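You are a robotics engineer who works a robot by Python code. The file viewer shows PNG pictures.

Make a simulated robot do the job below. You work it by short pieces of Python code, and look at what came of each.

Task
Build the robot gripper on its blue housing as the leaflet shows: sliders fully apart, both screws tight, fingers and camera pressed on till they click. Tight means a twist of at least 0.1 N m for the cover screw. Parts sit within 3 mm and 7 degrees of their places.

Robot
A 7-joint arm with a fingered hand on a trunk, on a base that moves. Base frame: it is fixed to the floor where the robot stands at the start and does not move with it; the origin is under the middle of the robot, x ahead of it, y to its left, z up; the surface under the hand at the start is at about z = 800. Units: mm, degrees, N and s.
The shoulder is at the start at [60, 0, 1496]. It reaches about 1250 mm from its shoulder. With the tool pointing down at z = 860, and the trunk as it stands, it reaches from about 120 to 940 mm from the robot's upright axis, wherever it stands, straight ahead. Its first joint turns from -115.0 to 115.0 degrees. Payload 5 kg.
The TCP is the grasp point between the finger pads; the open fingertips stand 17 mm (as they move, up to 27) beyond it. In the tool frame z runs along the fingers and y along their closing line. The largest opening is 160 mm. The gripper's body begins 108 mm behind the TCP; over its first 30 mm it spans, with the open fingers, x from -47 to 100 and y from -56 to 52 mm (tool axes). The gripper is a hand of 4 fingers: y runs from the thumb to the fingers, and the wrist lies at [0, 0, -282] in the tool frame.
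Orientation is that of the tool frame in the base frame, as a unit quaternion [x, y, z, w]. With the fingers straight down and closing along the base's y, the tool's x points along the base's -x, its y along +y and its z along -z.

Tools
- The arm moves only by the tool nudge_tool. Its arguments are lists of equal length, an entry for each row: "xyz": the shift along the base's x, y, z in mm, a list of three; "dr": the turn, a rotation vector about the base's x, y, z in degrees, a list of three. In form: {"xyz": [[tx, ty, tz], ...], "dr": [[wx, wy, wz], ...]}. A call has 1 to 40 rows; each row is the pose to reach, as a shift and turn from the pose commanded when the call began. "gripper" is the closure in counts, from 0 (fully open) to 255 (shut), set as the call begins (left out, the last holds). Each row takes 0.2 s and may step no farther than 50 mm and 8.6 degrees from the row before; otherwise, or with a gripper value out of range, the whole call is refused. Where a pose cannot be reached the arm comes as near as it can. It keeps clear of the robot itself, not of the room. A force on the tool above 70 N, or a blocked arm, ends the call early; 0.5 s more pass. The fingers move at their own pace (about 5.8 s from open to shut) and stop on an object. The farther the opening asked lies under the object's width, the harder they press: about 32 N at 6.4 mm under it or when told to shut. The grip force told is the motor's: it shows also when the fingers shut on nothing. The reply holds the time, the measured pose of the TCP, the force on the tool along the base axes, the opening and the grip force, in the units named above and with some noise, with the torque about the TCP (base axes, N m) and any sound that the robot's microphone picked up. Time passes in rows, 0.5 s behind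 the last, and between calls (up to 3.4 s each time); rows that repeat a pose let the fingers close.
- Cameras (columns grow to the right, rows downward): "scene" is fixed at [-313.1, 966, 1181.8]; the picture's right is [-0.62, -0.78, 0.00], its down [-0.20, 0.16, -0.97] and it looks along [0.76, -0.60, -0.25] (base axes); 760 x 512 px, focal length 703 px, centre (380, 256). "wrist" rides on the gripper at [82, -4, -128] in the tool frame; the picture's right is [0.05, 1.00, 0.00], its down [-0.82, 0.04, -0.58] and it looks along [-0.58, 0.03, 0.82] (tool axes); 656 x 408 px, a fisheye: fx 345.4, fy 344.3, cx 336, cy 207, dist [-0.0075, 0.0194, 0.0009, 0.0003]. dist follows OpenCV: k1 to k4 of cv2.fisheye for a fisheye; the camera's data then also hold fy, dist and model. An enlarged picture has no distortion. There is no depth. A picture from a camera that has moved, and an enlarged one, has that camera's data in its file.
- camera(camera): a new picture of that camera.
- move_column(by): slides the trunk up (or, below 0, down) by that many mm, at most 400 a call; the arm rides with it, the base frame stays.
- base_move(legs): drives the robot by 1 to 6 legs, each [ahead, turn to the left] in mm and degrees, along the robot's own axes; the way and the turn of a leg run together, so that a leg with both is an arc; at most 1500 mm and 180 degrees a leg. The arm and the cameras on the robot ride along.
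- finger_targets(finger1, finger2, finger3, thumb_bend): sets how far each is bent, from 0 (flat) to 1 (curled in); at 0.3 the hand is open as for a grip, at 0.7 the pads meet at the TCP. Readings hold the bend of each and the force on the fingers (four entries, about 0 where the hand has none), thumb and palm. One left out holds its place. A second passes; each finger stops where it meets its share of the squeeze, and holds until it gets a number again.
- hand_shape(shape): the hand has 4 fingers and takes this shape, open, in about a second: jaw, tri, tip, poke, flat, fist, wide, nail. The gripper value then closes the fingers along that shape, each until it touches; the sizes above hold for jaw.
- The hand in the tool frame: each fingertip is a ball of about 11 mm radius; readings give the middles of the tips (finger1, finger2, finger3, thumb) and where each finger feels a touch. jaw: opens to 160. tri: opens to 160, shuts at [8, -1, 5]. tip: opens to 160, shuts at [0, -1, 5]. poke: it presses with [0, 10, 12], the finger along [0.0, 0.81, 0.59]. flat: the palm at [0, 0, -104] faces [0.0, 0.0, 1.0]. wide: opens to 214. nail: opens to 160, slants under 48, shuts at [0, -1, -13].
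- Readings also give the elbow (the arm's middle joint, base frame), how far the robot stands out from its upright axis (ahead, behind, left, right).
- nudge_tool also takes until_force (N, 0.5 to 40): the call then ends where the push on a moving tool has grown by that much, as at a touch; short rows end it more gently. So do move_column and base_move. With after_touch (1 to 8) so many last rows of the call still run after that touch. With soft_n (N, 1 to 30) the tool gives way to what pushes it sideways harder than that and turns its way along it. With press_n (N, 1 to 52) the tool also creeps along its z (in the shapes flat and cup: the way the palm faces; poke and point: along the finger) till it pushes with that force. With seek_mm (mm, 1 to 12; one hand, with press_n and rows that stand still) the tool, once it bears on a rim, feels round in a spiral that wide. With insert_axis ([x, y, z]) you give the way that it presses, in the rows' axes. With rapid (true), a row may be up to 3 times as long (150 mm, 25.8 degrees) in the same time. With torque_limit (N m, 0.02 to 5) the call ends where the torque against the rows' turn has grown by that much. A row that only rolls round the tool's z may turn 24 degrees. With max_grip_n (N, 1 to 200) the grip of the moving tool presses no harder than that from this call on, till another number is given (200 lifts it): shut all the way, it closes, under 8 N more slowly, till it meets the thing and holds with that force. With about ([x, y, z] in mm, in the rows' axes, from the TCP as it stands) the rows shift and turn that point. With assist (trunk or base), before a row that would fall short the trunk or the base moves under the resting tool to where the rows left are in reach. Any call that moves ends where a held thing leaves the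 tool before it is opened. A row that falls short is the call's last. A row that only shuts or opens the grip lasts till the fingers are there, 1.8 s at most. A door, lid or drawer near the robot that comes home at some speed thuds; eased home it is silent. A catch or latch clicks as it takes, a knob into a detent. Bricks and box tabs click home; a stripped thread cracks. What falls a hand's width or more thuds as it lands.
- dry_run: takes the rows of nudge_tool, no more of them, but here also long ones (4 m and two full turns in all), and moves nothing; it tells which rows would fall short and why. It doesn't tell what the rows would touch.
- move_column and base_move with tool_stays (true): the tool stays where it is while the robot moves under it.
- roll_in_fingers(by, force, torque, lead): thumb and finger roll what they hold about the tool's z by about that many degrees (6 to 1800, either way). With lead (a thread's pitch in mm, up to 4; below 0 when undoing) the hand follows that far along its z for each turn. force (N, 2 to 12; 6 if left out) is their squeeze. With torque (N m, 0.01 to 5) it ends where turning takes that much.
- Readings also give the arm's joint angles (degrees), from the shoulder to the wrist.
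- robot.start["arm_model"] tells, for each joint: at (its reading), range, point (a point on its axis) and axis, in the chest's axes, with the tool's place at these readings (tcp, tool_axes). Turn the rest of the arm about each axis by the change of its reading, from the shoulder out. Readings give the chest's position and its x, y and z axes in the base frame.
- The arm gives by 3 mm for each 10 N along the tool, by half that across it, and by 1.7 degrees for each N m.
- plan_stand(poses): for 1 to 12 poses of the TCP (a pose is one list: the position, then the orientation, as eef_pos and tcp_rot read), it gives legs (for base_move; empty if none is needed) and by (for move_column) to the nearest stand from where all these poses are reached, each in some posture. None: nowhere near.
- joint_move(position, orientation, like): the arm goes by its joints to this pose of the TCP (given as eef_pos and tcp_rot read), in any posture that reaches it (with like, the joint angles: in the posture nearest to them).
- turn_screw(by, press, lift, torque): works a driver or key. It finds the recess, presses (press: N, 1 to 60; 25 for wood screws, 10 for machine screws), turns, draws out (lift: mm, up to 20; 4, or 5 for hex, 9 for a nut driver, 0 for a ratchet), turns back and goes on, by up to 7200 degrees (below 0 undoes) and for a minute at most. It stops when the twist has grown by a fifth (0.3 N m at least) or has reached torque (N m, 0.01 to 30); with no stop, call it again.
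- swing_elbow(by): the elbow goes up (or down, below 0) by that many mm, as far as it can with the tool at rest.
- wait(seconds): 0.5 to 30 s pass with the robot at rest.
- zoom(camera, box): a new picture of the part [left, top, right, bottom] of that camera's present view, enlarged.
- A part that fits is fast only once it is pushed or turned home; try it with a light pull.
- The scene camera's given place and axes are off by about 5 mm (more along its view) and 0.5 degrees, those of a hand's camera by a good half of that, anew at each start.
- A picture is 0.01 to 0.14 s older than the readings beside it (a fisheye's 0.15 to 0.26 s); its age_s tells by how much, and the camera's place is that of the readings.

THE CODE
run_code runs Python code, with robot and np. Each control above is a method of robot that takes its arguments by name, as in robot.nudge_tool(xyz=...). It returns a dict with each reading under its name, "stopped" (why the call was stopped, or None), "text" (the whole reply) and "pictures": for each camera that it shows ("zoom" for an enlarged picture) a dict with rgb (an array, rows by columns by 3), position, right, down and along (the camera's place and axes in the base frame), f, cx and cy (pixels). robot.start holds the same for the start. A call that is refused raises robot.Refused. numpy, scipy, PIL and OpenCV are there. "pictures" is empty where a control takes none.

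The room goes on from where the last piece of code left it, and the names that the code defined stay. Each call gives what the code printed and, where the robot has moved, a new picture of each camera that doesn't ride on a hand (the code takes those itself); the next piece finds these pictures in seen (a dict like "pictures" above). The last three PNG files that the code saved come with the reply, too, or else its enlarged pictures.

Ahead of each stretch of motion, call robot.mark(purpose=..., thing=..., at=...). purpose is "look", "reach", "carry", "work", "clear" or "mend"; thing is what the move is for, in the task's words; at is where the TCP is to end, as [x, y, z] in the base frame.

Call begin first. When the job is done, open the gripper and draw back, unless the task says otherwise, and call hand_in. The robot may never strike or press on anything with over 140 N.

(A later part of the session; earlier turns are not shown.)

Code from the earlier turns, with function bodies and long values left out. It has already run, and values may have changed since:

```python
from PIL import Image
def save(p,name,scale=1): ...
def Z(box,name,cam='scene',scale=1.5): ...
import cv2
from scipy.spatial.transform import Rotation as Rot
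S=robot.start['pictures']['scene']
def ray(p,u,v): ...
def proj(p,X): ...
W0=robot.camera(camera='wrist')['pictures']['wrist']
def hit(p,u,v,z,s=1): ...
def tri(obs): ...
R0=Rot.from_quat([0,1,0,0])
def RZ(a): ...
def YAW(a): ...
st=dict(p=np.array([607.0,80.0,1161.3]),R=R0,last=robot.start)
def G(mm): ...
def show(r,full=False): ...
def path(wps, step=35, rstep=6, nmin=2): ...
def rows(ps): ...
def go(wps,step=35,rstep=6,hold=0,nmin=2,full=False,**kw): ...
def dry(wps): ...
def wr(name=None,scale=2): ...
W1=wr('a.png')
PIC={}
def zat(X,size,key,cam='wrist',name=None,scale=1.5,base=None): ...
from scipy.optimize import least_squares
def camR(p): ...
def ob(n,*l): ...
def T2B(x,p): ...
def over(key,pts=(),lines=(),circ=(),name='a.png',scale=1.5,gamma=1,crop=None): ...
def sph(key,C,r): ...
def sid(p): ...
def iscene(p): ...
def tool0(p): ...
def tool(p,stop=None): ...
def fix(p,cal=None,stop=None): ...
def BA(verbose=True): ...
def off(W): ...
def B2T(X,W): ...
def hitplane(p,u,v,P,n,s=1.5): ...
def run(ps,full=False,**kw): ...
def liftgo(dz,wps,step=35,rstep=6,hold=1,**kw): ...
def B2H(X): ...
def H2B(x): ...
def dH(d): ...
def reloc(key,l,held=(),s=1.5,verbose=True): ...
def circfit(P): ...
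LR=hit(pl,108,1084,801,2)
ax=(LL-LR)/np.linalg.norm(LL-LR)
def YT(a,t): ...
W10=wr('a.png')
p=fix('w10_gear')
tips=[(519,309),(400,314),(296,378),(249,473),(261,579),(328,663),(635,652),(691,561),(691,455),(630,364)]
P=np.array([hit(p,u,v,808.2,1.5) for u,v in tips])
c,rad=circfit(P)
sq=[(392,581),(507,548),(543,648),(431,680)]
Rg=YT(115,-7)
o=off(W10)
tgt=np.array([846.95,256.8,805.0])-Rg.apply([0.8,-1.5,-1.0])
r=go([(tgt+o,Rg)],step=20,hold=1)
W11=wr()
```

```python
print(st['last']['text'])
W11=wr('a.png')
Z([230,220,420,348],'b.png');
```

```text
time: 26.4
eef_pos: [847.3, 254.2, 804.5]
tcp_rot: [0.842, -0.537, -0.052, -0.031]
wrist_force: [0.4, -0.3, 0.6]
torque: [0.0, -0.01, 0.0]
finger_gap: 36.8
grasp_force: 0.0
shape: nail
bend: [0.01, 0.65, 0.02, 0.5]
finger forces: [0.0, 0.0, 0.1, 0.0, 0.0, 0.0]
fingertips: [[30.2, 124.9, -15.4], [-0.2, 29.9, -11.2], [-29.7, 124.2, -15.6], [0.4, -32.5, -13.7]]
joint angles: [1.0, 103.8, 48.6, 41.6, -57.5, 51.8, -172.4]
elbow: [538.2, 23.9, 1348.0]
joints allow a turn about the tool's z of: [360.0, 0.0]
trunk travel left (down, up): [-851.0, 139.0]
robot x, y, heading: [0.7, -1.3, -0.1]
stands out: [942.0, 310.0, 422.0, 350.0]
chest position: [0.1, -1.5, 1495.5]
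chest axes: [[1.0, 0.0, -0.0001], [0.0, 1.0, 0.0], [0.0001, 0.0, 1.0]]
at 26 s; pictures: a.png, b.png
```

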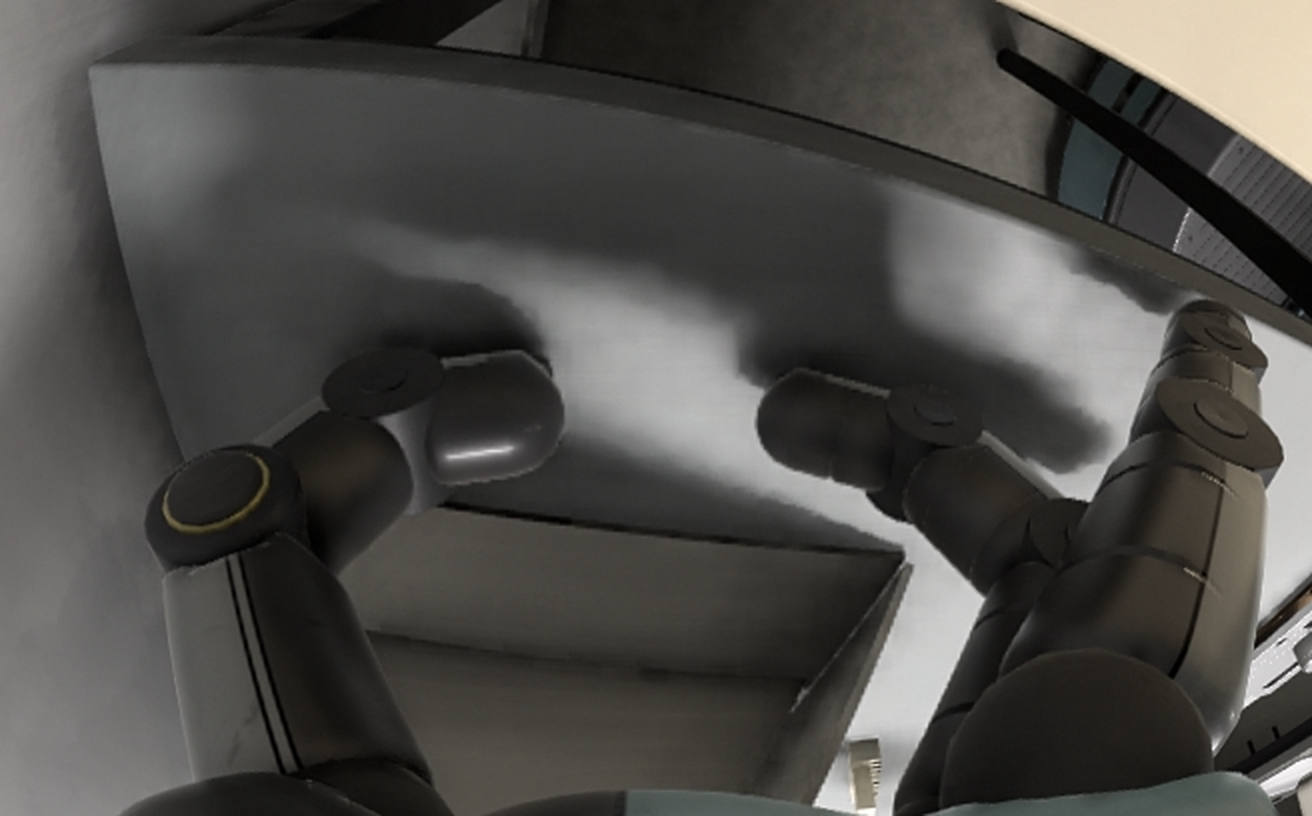

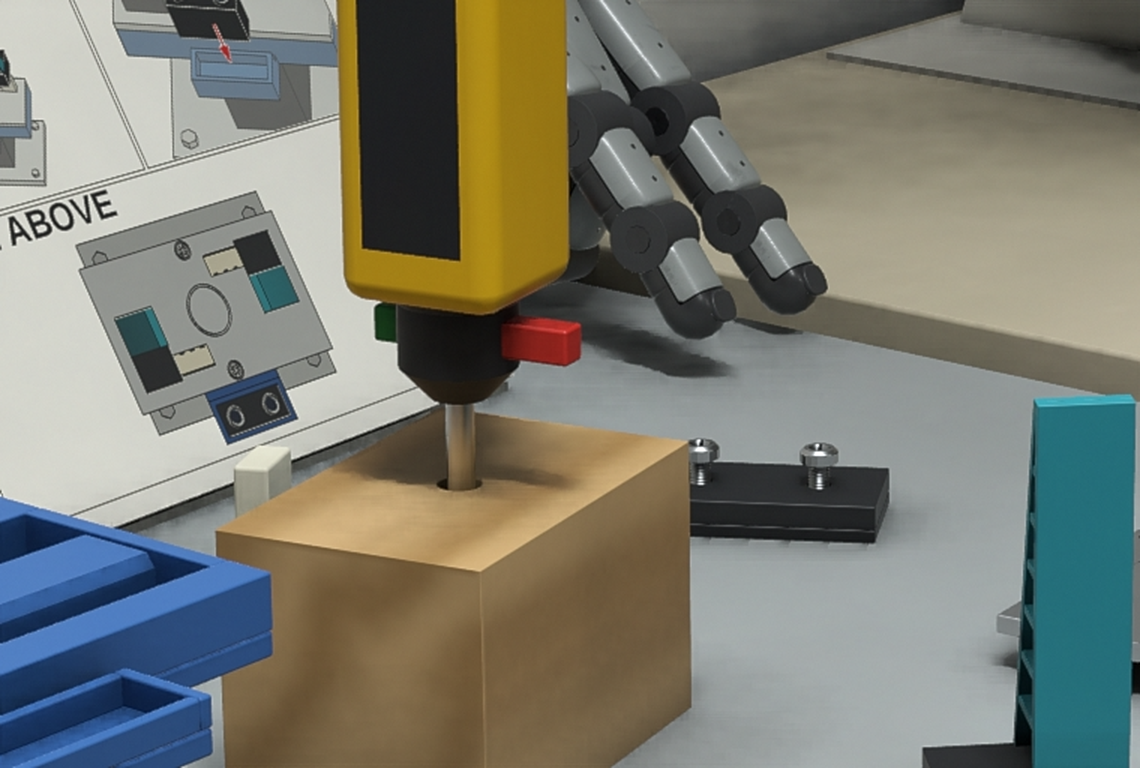

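```python
r=show(robot.wait(seconds=0.5),True)
def orange(im):
    h=cv2.cvtColor(im,cv2.COLOR_RGB2HSV); m=((h[...,0]>3)&(h[...,0]<14)&(h[...,1]>130)&(h[...,2]>35)).astype(np.uint8)
    n,l,s,c=cv2.connectedComponentsWithStats(m); return [(c[i].round().tolist(),int(s[i,4])) for i in range(1,n) if s[i,4]>=8]
ims=[]
for t,b in ((0,204),(204,408)):
    row=[]
    for l,rr in ((0,220),(218,438),(436,656)):
        p=robot.zoom(camera='wrist',box=[l,t,rr,b])['pictures']['zoom']; row.append(cv2.resize(p['rgb'],(656,656))); print((l,t),orange(p['rgb']))
    ims.append(np.hstack(row))
im=np.vstack(ims); Image.fromarray((255*(im/255.)**.6).astype(np.uint8)).save('a.png')
Sn=robot.camera(camera='scene')['pictures']['scene']; save(Sn,'b.png',2); print(orange(Sn['rgb']),orange(S['rgb']))
```

```text
t 26.9 cmd [846.71 254.75 805.33] meas [847.2, 254.3, 804.1] rerr [-0.25  0.23 -0.2 ] F [0.0, -0.1, -0.6] T [0.01, 0.01, -0.01] gap 36.8 grip 0.0 stop None
   {'mean force': [-0.19, 0.16, -0.02]}
time: 26.9
eef_pos: [847.2, 254.3, 804.1]
tcp_rot: [0.841, -0.538, -0.052, -0.03]
wrist_force: [0.0, -0.1, -0.6]
mean force: [-0.19, 0.16, -0.02]
torque: [0.01, 0.01, -0.01]
finger_gap: 36.8
grasp_force: 0.0
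shape: nail
bend: [0.01, 0.65, 0.02, 0.5]
finger forces: [0.0, 0.1, 0.1, 0.0, 0.1, 0.0]
fingertips: [[30.2, 124.9, -15.4], [-0.2, 29.9, -11.2], [-29.7, 124.2, -15.6], [0.4, -32.5, -13.7]]
joint angles: [1.0, 103.7, 48.5, 41.6, -57.5, 51.7, -172.4]
elbow: [538.2, 23.9, 1348.0]
trunk travel left (down, up): [-851.0, 139.0]
robot x, y, heading: [0.7, -1.3, -0.1]
stands out: [942.0, 310.0, 422.0, 350.0]
chest position: [0.1, -1.3, 1495.5]
chest axes: [[1.0, -0.0001, -0.0001], [0.0001, 1.0, -0.0001], [0.0001, 0.0001, 1.0]]
(0, 0) []
(218, 0) []
(436, 0) []
(0, 204) [([583.0, 319.0], 523)]
(218, 204) []
(436, 204) [([85.0, 360.0], 142)]
[([212.0, 163.0], 19), ([203.0, 185.0], 40), ([615.0, 197.0], 641), ([443.0, 210.0], 8), ([449.0, 211.0], 12), ([54.0, 387.0], 38), ([101.0, 412.0], 395)] [([212.0, 163.0], 19), ([203.0, 185.0], 40), ([615.0, 198.0], 636), ([443.0, 210.0], 9), ([449.0, 211.0], 13), ([54.0, 387.0], 40), ([101.0, 412.0], 394)]
at 27 s; pictures: scene, a.png, b.png
```

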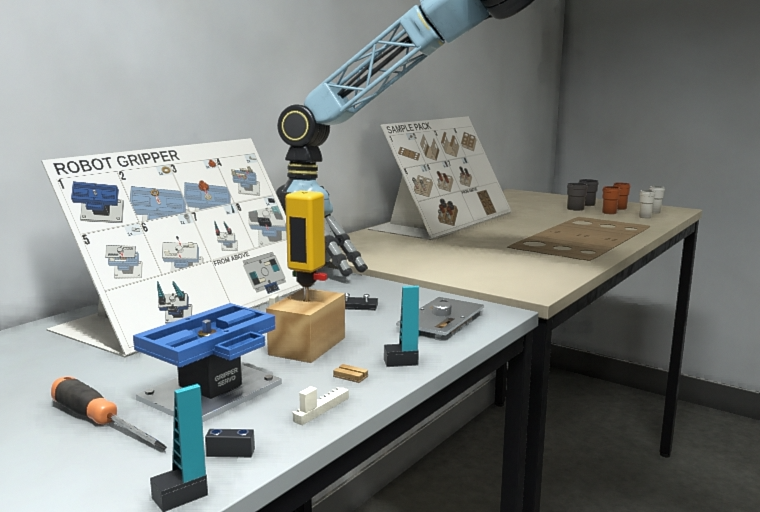

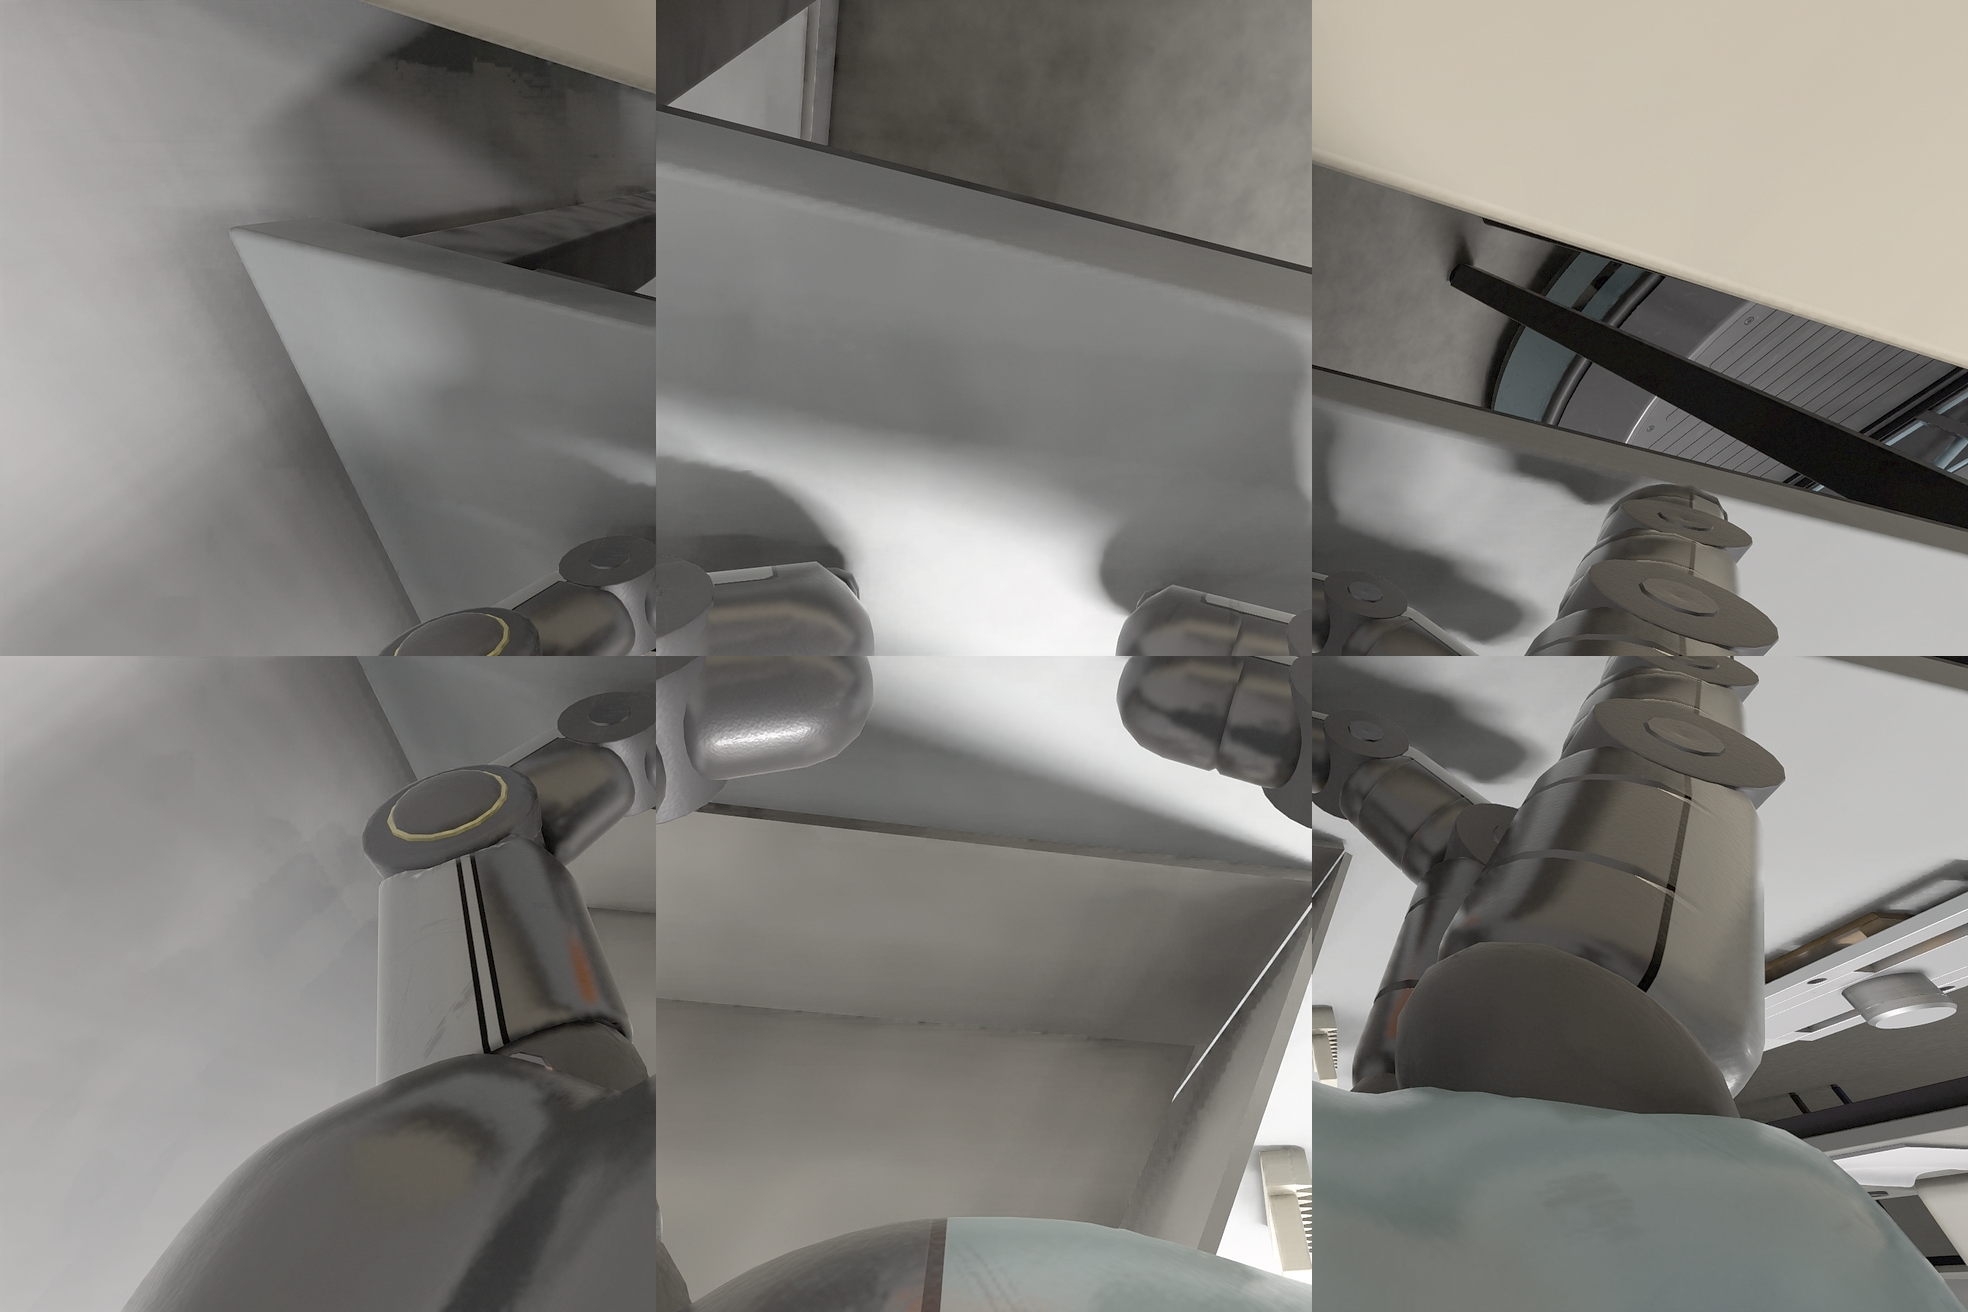

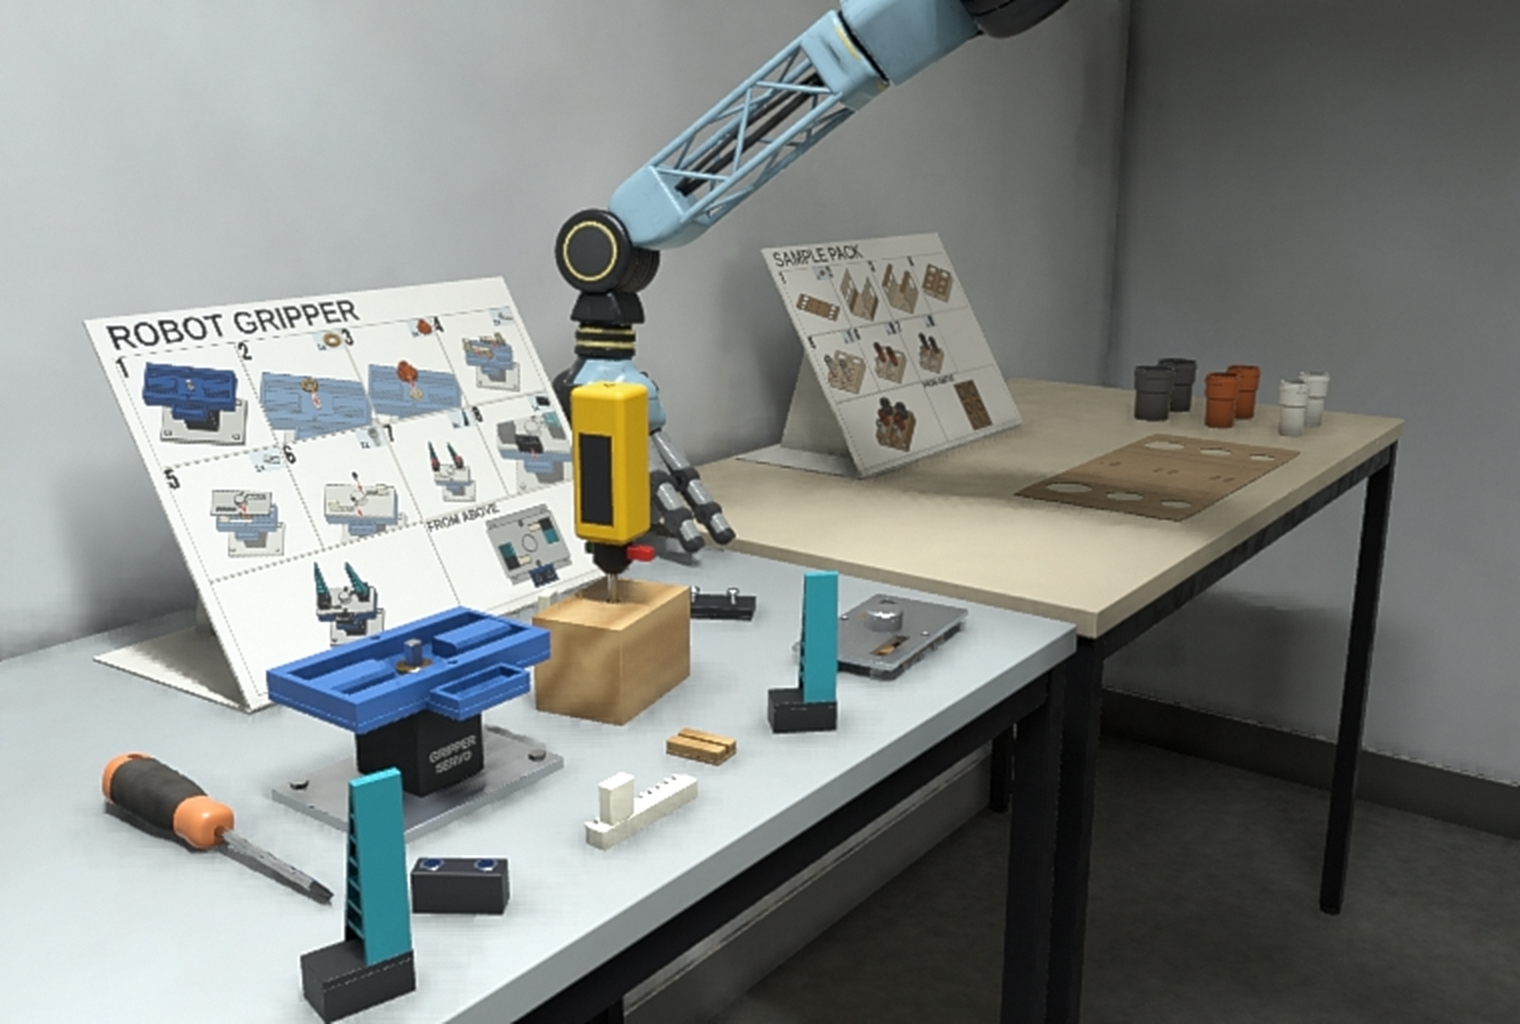

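```python
robot.mark(purpose='mend',thing='gear',at=[850,240,900])
r=liftgo([4,10,18],[([850,240,900],YT(104,-6))],step=15,rstep=3)
print(r['joint angles'],r['elbow'],r.get('sound'))
W12=wr('a.png'); print(orange(W12['rgb']))
```

```text
t 29.6 cmd [850. 240. 900.] meas [850.4, 239.7, 900.6] rerr [-0.04 -0.01 -0.01] F [-0.3, 0.7, 0.5] T [0.04, -0.04, 0.01] gap 36.8 grip 0.0 stop None
   {"joints allow a turn about the tool's z of": [360.0, -20.0]}
[6.2, 92.1, 45.9, 57.9, -58.0, 49.6, -154.2] [558.3, -21.2, 1446.4] None
[([249.0, 157.0], 950), ([443.0, 396.0], 40), ([409.0, 399.0], 57)]
at 30 s; pictures: scene, a.png
```

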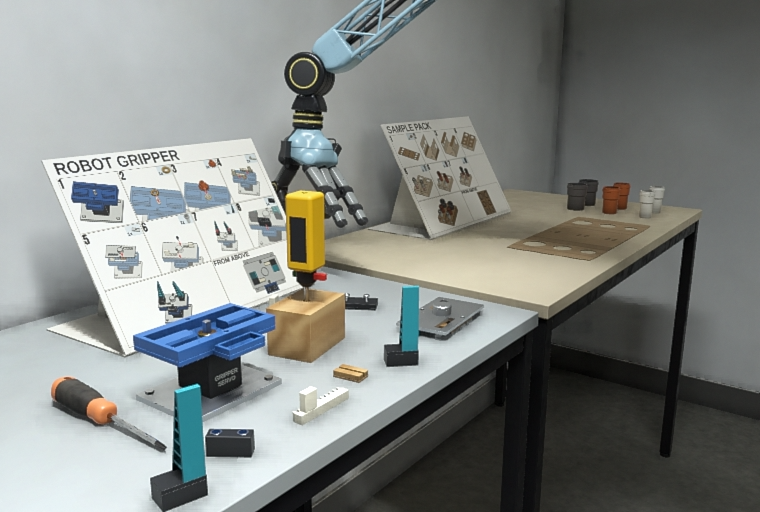

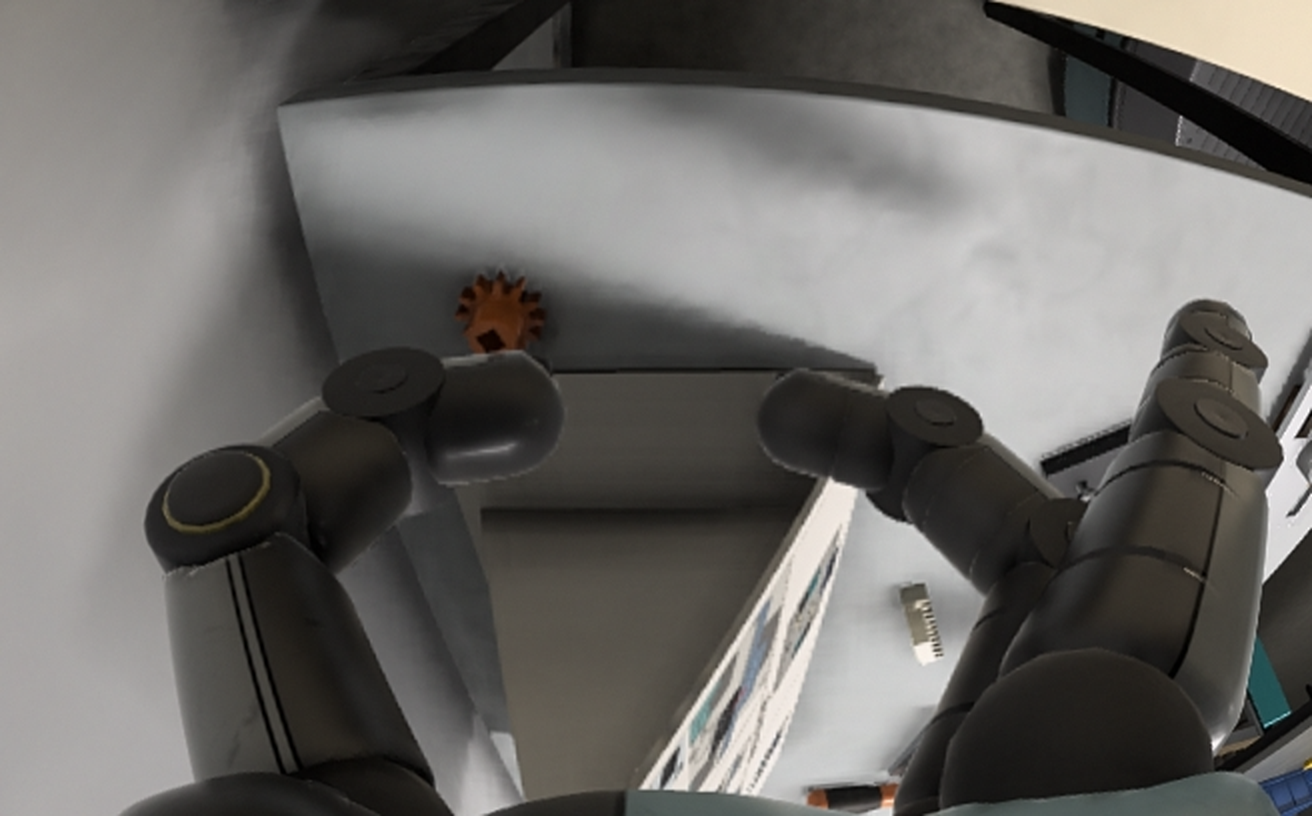

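```python
g=hit(fix(W12),500,315,808,2); print(g)
zat(g,80,'w12_gear'); over('w12_gear',name='a.png',gamma=.55)
for n,(u,v) in dict(corner=(278,105),back=(338,355),leaf1=(560,371),leaf2=(875,373),edge=(640,85)).items(): print(n,hit(fix(W12),u,v,800,2))
ua=np.array([ax[1],-ax[0],0]); print('a,b',(g-LR)@ua,(g-LR)@ax)
Z([60,20,340,300],'b.png',cam='wrist');
p=Z([20,130,260,370],'c.png');
```

```text
[897.97 298.37 808.  ]
corner [994.27 236.14 800.  ]
back [966.64 343.1  800.  ]
leaf1 [870.72 324.24 800.  ]
leaf2 [747.13 286.63 800.  ]
edge [870.67 203.69 800.  ]
a,b 147.26206130058196 -30.05688437125083
at 30 s; pictures: a.png, b.png, c.png
```

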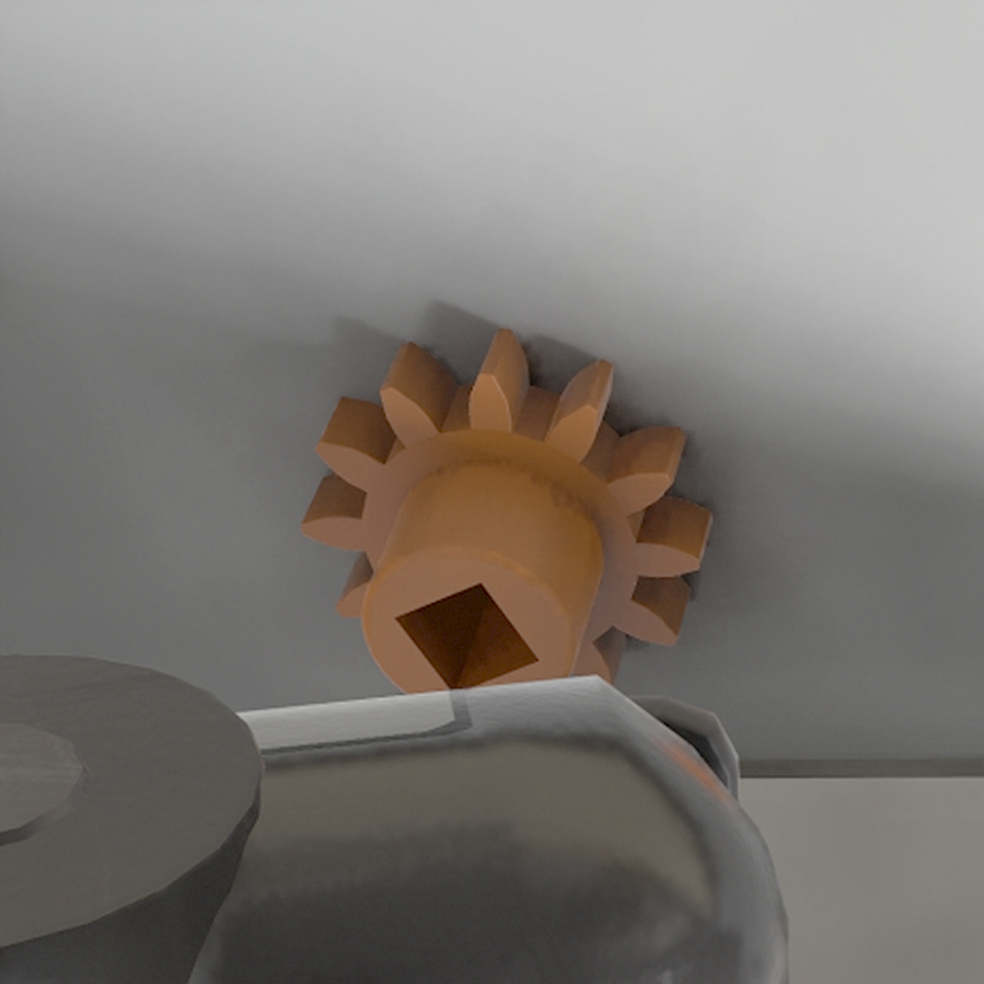

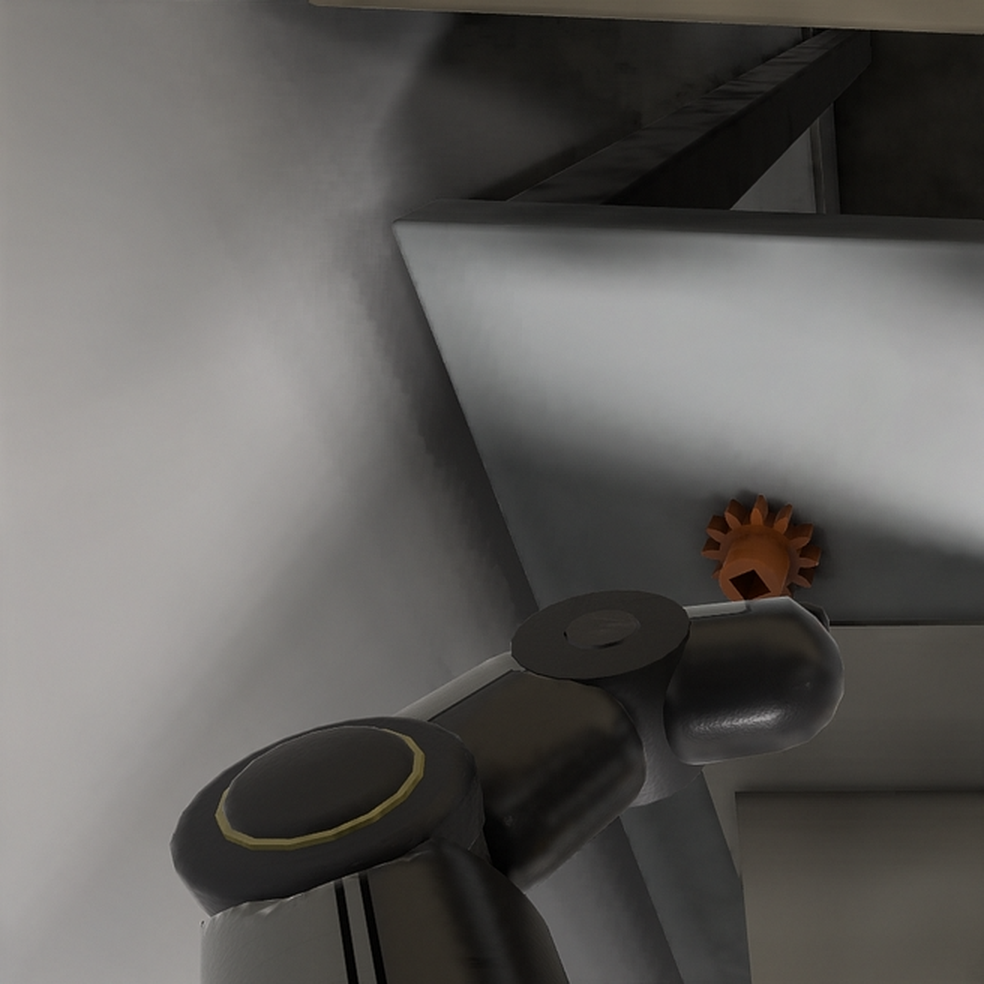

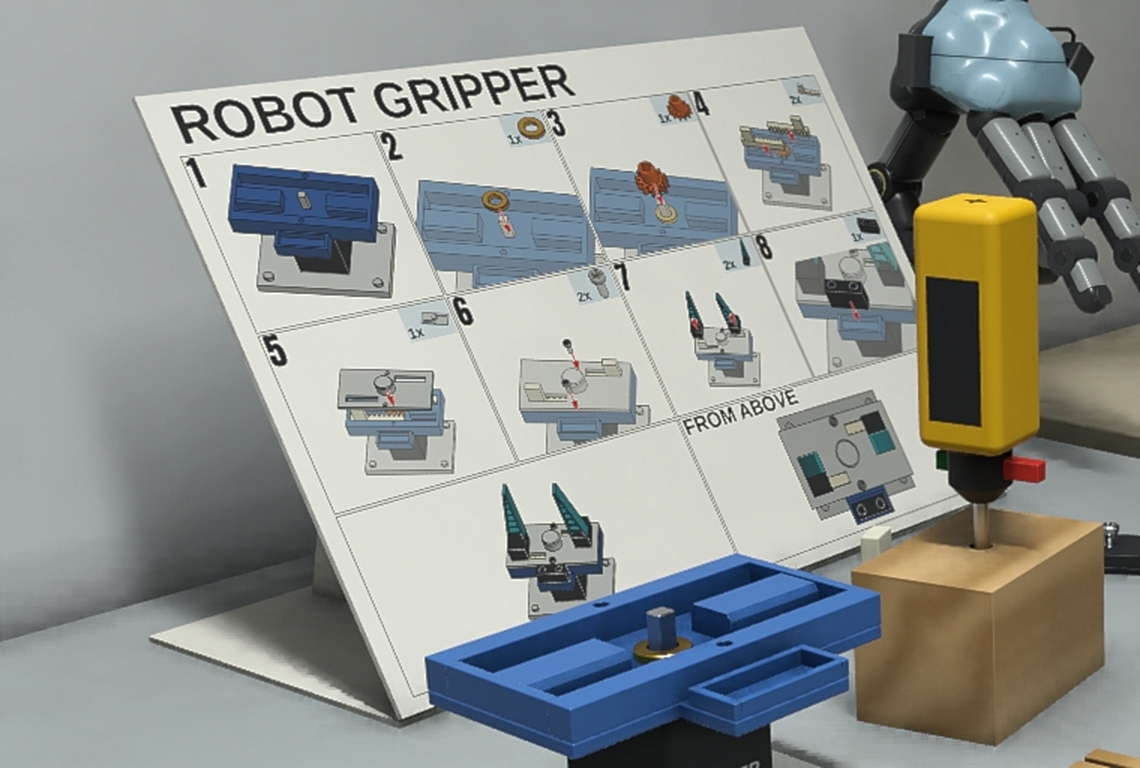

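```python
n=np.array([np.cos(np.radians(14.5)),np.sin(np.radians(14.5)),0])
p=fix('w12_gear')
tips=[(486,374),(590,405),(672,474),(698,563),(674,643),(385,390),(318,448),(303,530),(337,612)]
P=np.array([hit(p,u,v,808.2,1.5) for u,v in tips]); c,rad=circfit(P); print(c,rad,np.degrees(np.arctan2(*(P[:,:2]-c).T[::-1]))%30)
Q=np.array([hit(p,u,v,822.2,1.5) for u,v in [(395,619),(481,584),(539,659)]]); print((Q[0]+Q[2])/2,[round(float(np.degrees(np.arctan2(*(Q[i]-Q[i-1])[[1,0]])))%90,1) for i in (1,2)])
gc=np.r_[c,800.2]
pz=Z([250,0,310,45],'a.png',cam='wrist'); pz['cam']='wrist'; PIC['w12_floor']=pz; over('w12_floor',name='a.png',gamma=.5)
for u,v in [(571,10),(571,60)]:
    X=hit(fix(W12),u,v,0,2); print('skirting',X,(X-gc)@n)
t,R=tool(W1); nx=R.apply([1,0,0])
for nm,u,v,x in [('thMCP',970,170,18),('thIP',920,377,16),('f1PIP',710,187,44),('f1DIP',625,392,43)]:
    print(nm,B2T(hitplane(fix('s1_tips'),u,v,T2B([x,0,0],W1),nx),W1))
for W,l in ((W1,[('thMCP',222,490,18),('thIP',388,376,16),('f2DIP',927,412,13),('f2PIP',1095,525,14)]),(W0,[('thMCP',243,482,18),('thIP',262,368,16),('f1PIP',1160,388,44),('f1DIP',1103,287,43)])):
    t,R=tool(W); nx=R.apply([1,0,0])
    for nm,u,v,x in l: print(nm,B2T(hitplane(fix(W),u,v,T2B([x,0,0],W),nx,2),W))
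```

```text
[897.66 300.81] 17.32768877215872 [11.83 12.26 12.08 11.42 10.38 11.88 11.75 11.41 10.57]
[897.8  300.94 822.2 ] [41.3, 42.4]
skirting [978.7 316.7   0. ] 82.43888491224746
skirting [960.03 390.86   0.  ] 82.93680635720459
thMCP [ 18.   -64.72 -58.35]
thIP [ 16.   -47.73 -20.49]
f1PIP [ 44.    85.15 -65.45]
f1DIP [ 43.   111.46 -35.17]
thMCP [ 18.   -66.94 -62.31]
thIP [ 16.   -51.42 -25.89]
f2DIP [ 13.    49.9  -25.26]
f2PIP [ 14.    71.48 -57.83]
thMCP [ 18.   -64.1  -60.06]
thIP [ 16.   -80.4  -24.47]
f1PIP [ 44.    65.72 -62.75]
f1DIP [ 43.    79.23 -25.46]
at 30 s; pictures: a.png
```

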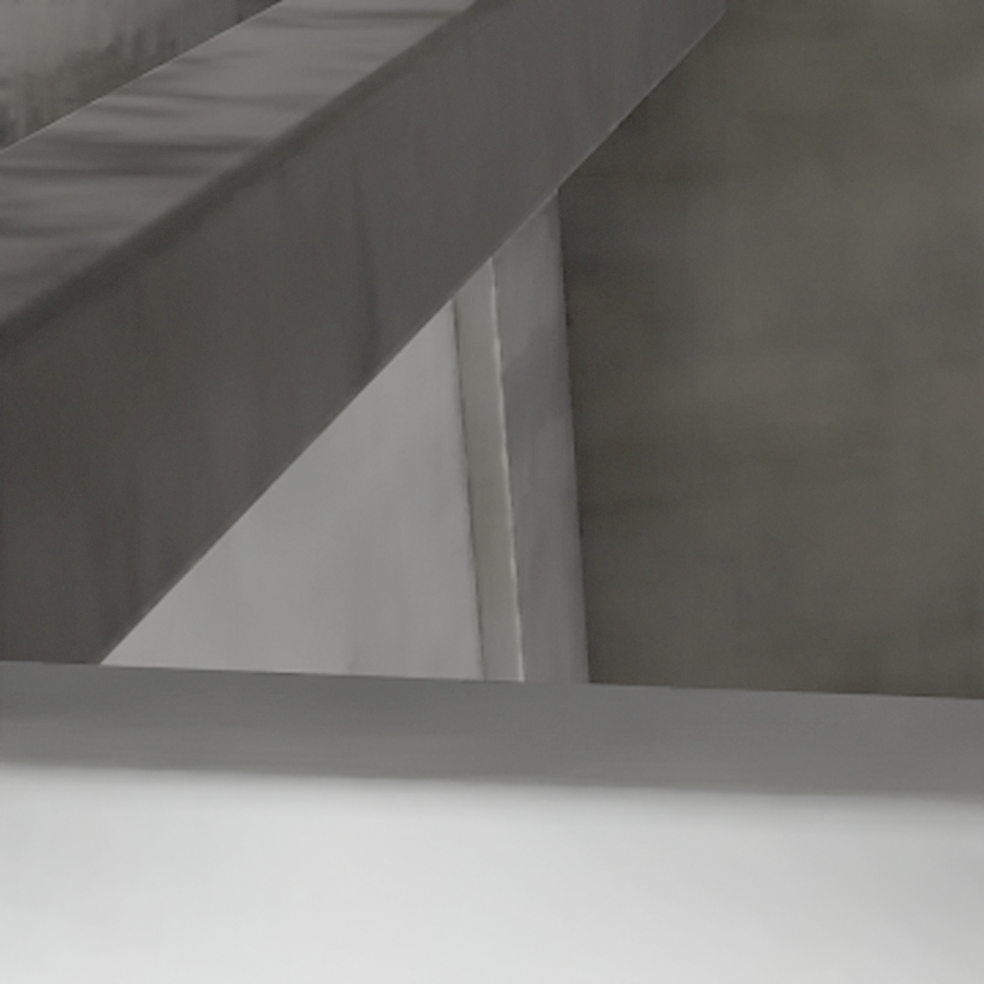

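```python
def handmodel(shape='jaw',gap=36):
    S_=[]
    def link(a,b,r):
        for f in np.linspace(0,1,6): S_.append(np.r_[np.array(a)*(1-f)+np.array(b)*f,r])
    for x in (-30,0,30):
        if shape!='jaw' and x!=0: J=[(x,42,-105),(x,85,-65),(x,111,-35),(x,125,-15)]
        else: J=[(x,42,-105),(x,66,-58),(x,32+gap/2,-14),(x,11+gap/2,7)]
        for a,b in zip(J[:-1],J[1:]): link(a,b,14)
    J=[(0,-35,-115),(0,-64,-60),(0,-30-gap/2,-20),(0,-13-gap/2,4)]
    for a,b,r_ in zip(J[:-1],J[1:],(19,17,14)): link(a,b,r_)
    for x in np.linspace(-40,40,7):
        for y in np.linspace(-47,45,7):
            for z in np.linspace(-157,-114,4): S_.append([x,y,z,10])
    link((0,0,-170),(0,0,-250),38); S_.append([0,0,-282,58]); link((50,-4,-128),(88,-4,-135),20)
    return np.array(S_,float)
L0=np.array([748,284,800.])
def clear_leaf(p,R,H):
    X=p+R.apply(H[:,:3]); d=X-L0; a=d@ua; b=d@ax; z=d[:,2]
    e=np.array([148,265])/np.hypot(148,265); s=a*e[0]+z*e[1]; w=a*e[1]-z*e[0]
    dd=np.sqrt(np.maximum(0,np.maximum(-b,b-424))**2+np.maximum(0,np.maximum(-s,s-304))**2+np.maximum(0,np.maximum(-w,w-6))**2)-H[:,3]
    wall=96-(X-gc)@n-H[:,3]
    return round(dd.min(),1),H[dd.argmin(),:3],round(wall.min(),1)
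H=handmodel()
for a in (85,92,100,107):
    for t in (-10,-13,-16):
        R=YT(a,t); p=gc+[0,0,20.3]-R.apply([0,-1,5]); print(a,t,clear_leaf(p,R,H))
for a,t in ((92,-13),(100,-13),(104,-13),(110,-13)):
    R=YT(a,t); p=gc+[0,0,20.3]-R.apply([0,-1,5]); dry([(p,R)])
```

```text
85 -10 (np.float64(-8.8), array([ -40.,   45., -157.]), np.float64(21.4))
85 -13 (np.float64(-2.9), array([ -40.  ,   45.  , -142.67]), np.float64(22.5))
85 -16 (np.float64(3.2), array([ -40.  ,   45.  , -128.33]), np.float64(23.6))
92 -10 (np.float64(-5.1), array([ -40.  ,   45.  , -142.67]), np.float64(17.9))
92 -13 (np.float64(1.4), array([ -40.  ,   45.  , -142.67]), np.float64(18.7))
92 -16 (np.float64(6.7), array([ -40.  ,   45.  , -128.33]), np.float64(19.4))
100 -10 (np.float64(-0.4), array([ -40.  ,   45.  , -142.67]), np.float64(15.1))
100 -13 (np.float64(5.7), array([ -40.  ,   45.  , -128.33]), np.float64(15.3))
100 -16 (np.float64(10.5), array([-30.,  66., -58.]), np.float64(15.6))
107 -10 (np.float64(3.7), array([ -40.  ,   45.  , -128.33]), np.float64(13.6))
107 -13 (np.float64(10.5), array([ -40.  ,   45.  , -128.33]), np.float64(13.4))
107 -16 (np.float64(13.1), array([-30.,  66., -58.]), np.float64(13.3))
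every row is in reach
fingertips at the last pose, as now bent (base frame): [[773.0, 263.0, 833.0], [867.0, 296.0, 836.0], [772.0, 321.0, 846.0], [930.0, 297.0, 839.0]]
would fall short: row 1 (row 1: joint 7 at its end (1 is at the shoulder); short by 3.0 mm and 0.0 degrees; the last pose is in reach with the trunk moved by -50.0 mm; with assist the robot looks for a place from which the rows are in reach)
fingertips at the last pose, as now bent (base frame): [[779.0, 246.0, 833.0], [868.0, 292.0, 836.0], [770.0, 303.0, 846.0], [930.0, 302.0, 839.0]]
would fall short: row 1 (row 1: joint 7 at its end (1 is at the shoulder); short by 12.0 mm and 1.0 degrees; the last pose is in reach with the trunk moved by -50.0 mm; with assist the robot looks for a place from which the rows are in reach)
fingertips at the last pose, as now bent (base frame): [[783.0, 237.0, 833.0], [868.0, 290.0, 836.0], [770.0, 294.0, 846.0], [930.0, 304.0, 839.0]]
would fall short: row 1 (row 1: joint 7 at its end (1 is at the shoulder); short by 29.0 mm and 2.0 degrees; the last pose is in reach with the trunk moved by -50.0 mm; with assist the robot looks for a place from which the rows are in reach)
fingertips at the last pose, as now bent (base frame): [[791.0, 226.0, 833.0], [870.0, 287.0, 836.0], [772.0, 281.0, 846.0], [929.0, 308.0, 839.0]]
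at 30 s; pictures: scene
```

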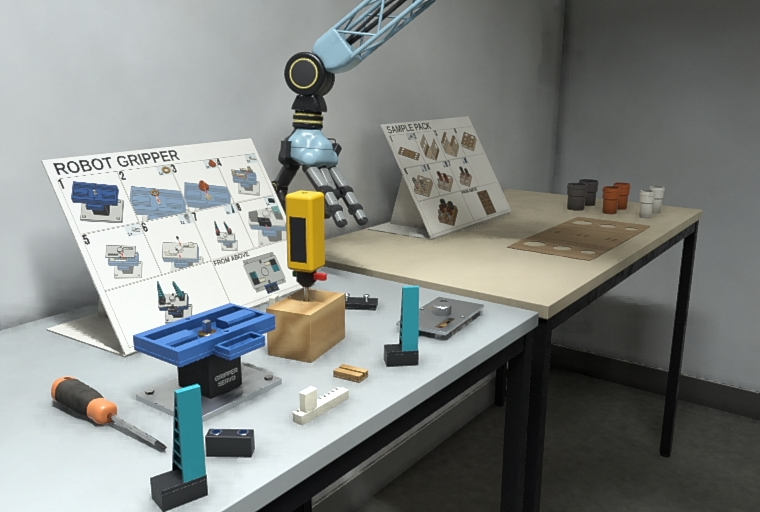

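```python
AM=robot.start['arm_model']; Pj=np.array(AM['point']); Aj=np.array(AM['axis']); q0=np.array(AM['at'])
def FK(q,ch=1495.8):
    R=np.eye(3); t=np.zeros(3); el=None
    for i in range(7):
        if i==3: el=R@Pj[3]+t
        Ri=Rot.from_rotvec(Aj[i]/np.linalg.norm(Aj[i])*(q[i]-q0[i]),degrees=True).as_matrix()
        t=t+R@(Pj[i]-Ri@Pj[i]); R=R@Ri
    c=np.array([0,0,ch]); return R@np.array(AM['tcp'])+t+c,Rot.from_matrix(R)*R0,el+c
def IK(p,R,q,j3,ch):
    f=lambda x:(lambda a:np.r_[a[0]-p,(a[1]*R.inv()).as_rotvec()*300,x[2]-j3])(FK(x,ch))
    s=least_squares(f,q); return s.x.round(0),round(s.cost,2),FK(s.x,ch)[2].round(0)
q=np.array(st['last']['joint angles']); print(FK(q)[0])
R=YT(104,-14); p=gc+[0,0,20.3]-R.apply([0,-1,5])
for ch in (1496,1396,1346,1296):
    for j3 in (25,35,45): print(ch,IK(p,R,q,j3,ch))
```

```text
[850.4  238.71 901.7 ]
1496 (array([ -13.,  110.,   25.,   10.,  -11.,   60., -184.]), np.float64(11.39), array([ 500.,  121., 1290.]))
1496 (array([ -12.,  110.,   35.,   10.,  -22.,   61., -183.]), np.float64(11.39), array([ 500.,  121., 1290.]))
1496 (array([ -11.,  111.,   45.,   10.,  -33.,   61., -182.]), np.float64(11.39), array([ 500.,  121., 1290.]))
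1396 (array([  -7.,   92.,   25.,   39.,  -14.,   52., -178.]), np.float64(0.0), array([ 552.,   79., 1343.]))
1396 (array([  -4.,   93.,   35.,   39.,  -27.,   53., -174.]), np.float64(0.0), array([ 553.,   60., 1331.]))
1396 (array([  -1.,   96.,   45.,   39.,  -39.,   55., -170.]), np.float64(0.0), array([ 553.,   43., 1317.]))
1346 (array([  -6.,   86.,   25.,   45.,  -14.,   51., -177.]), np.float64(0.0), array([ 556.,   70., 1343.]))
1346 (array([  -3.,   88.,   35.,   45.,  -27.,   53., -172.]), np.float64(0.0), array([ 558.,   47., 1329.]))
1346 (array([   1.,   90.,   45.,   45.,  -39.,   55., -167.]), np.float64(0.0), array([ 559.,   26., 1312.]))
1296 (array([  -5.,   81.,   25.,   50.,  -14.,   52., -176.]), np.float64(0.0), array([ 555.,   63., 1337.]))
1296 (array([  -1.,   83.,   35.,   50.,  -26.,   54., -170.]), np.float64(0.0), array([ 559.,   38., 1322.]))
1296 (array([   2.,   86.,   45.,   50.,  -38.,   56., -166.]), np.float64(0.0), array([ 561.,   14., 1303.]))
at 30 s; pictures: none, as the robot has not moved
```

```python
robot.mark(purpose='reach',thing='gear',at=[897,301,826])
r=show(robot.hand_shape(shape='jaw'))
r=show(robot.move_column(by=-150,tool_stays=True)); print(r['joint angles'],r['elbow'])
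st['p']=np.array(r['eef_pos'])
Rg=YT(101,-12.5); pg=gc+[0,0,21]-Rg.apply([0,-1,5]); pre=pg-ax*32+[0,0,30]
print(clear_leaf(pre,Rg,handmodel(gap=100)),clear_leaf(pg,Rg,handmodel(gap=44)))
ps=path([(pre-n*25,Rg)],step=4,rstep=1); p0=st['p'].copy(); 
ps+=[(pre-n*k,Rg) for k in (22,19,16,13,10,7,4,2,1,0,0)]
r=run(ps,gripper=G(42),max_grip_n=12); print(len(ps),r['joint angles'],r['elbow'],r['fingertips'])
W13=wr('a.png'); print(tool(W13)[0])
zat(gc+[0,0,12],80,'w13_gear'); over('w13_gear',name='b.png',gamma=.55)
```

```text
t 30.5 cmd [850. 240. 900.] meas [850.3, 239.6, 900.5] rerr [-0.04 -0.01 -0.01] F [-0.3, -0.5, 0.8] T [-0.01, 0.01, -0.01] gap 159.6 grip 0.0 stop None
t 33.3 cmd [850. 240. 900.] meas [850.3, 239.5, 900.8] rerr [-0.04 -0.01 -0.01] F [0.0, 0.1, 0.6] T [-0.01, 0.04, -0.02] gap 159.7 grip 0.0 stop None
[9.9, 79.2, 48.8, 69.1, -54.9, 54.4, -150.9] [553.3, -55.5, 1413.9]
(np.float64(17.3), array([-30.,  82., -14.]), np.float64(-1.3)) (np.float64(5.1), array([ -40.  ,   45.  , -128.33]), np.float64(15.0))
t 39.0 cmd [906.57 269.06 856.08] meas [905.6, 269.9, 856.1] rerr [ 0.03  0.3  -0.27] F [-0.2, 0.6, 0.8] T [0.03, 0.03, -0.01] gap 41.8 grip 0.0 stop None
   {"joints allow a turn about the tool's z of": [360.0, -10.0]}
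28 [5.3, 89.6, 52.5, 49.0, -49.7, 58.4, -160.2] [560.4, -12.9, 1322.8] [[29.5, 31.0, 5.7], [-0.4, 30.6, 6.5], [-30.6, 31.1, 6.4], [0.6, -34.4, 3.9]]
[906.64 271.44 856.79]
at 39 s; pictures: scene, a.png, b.png
```

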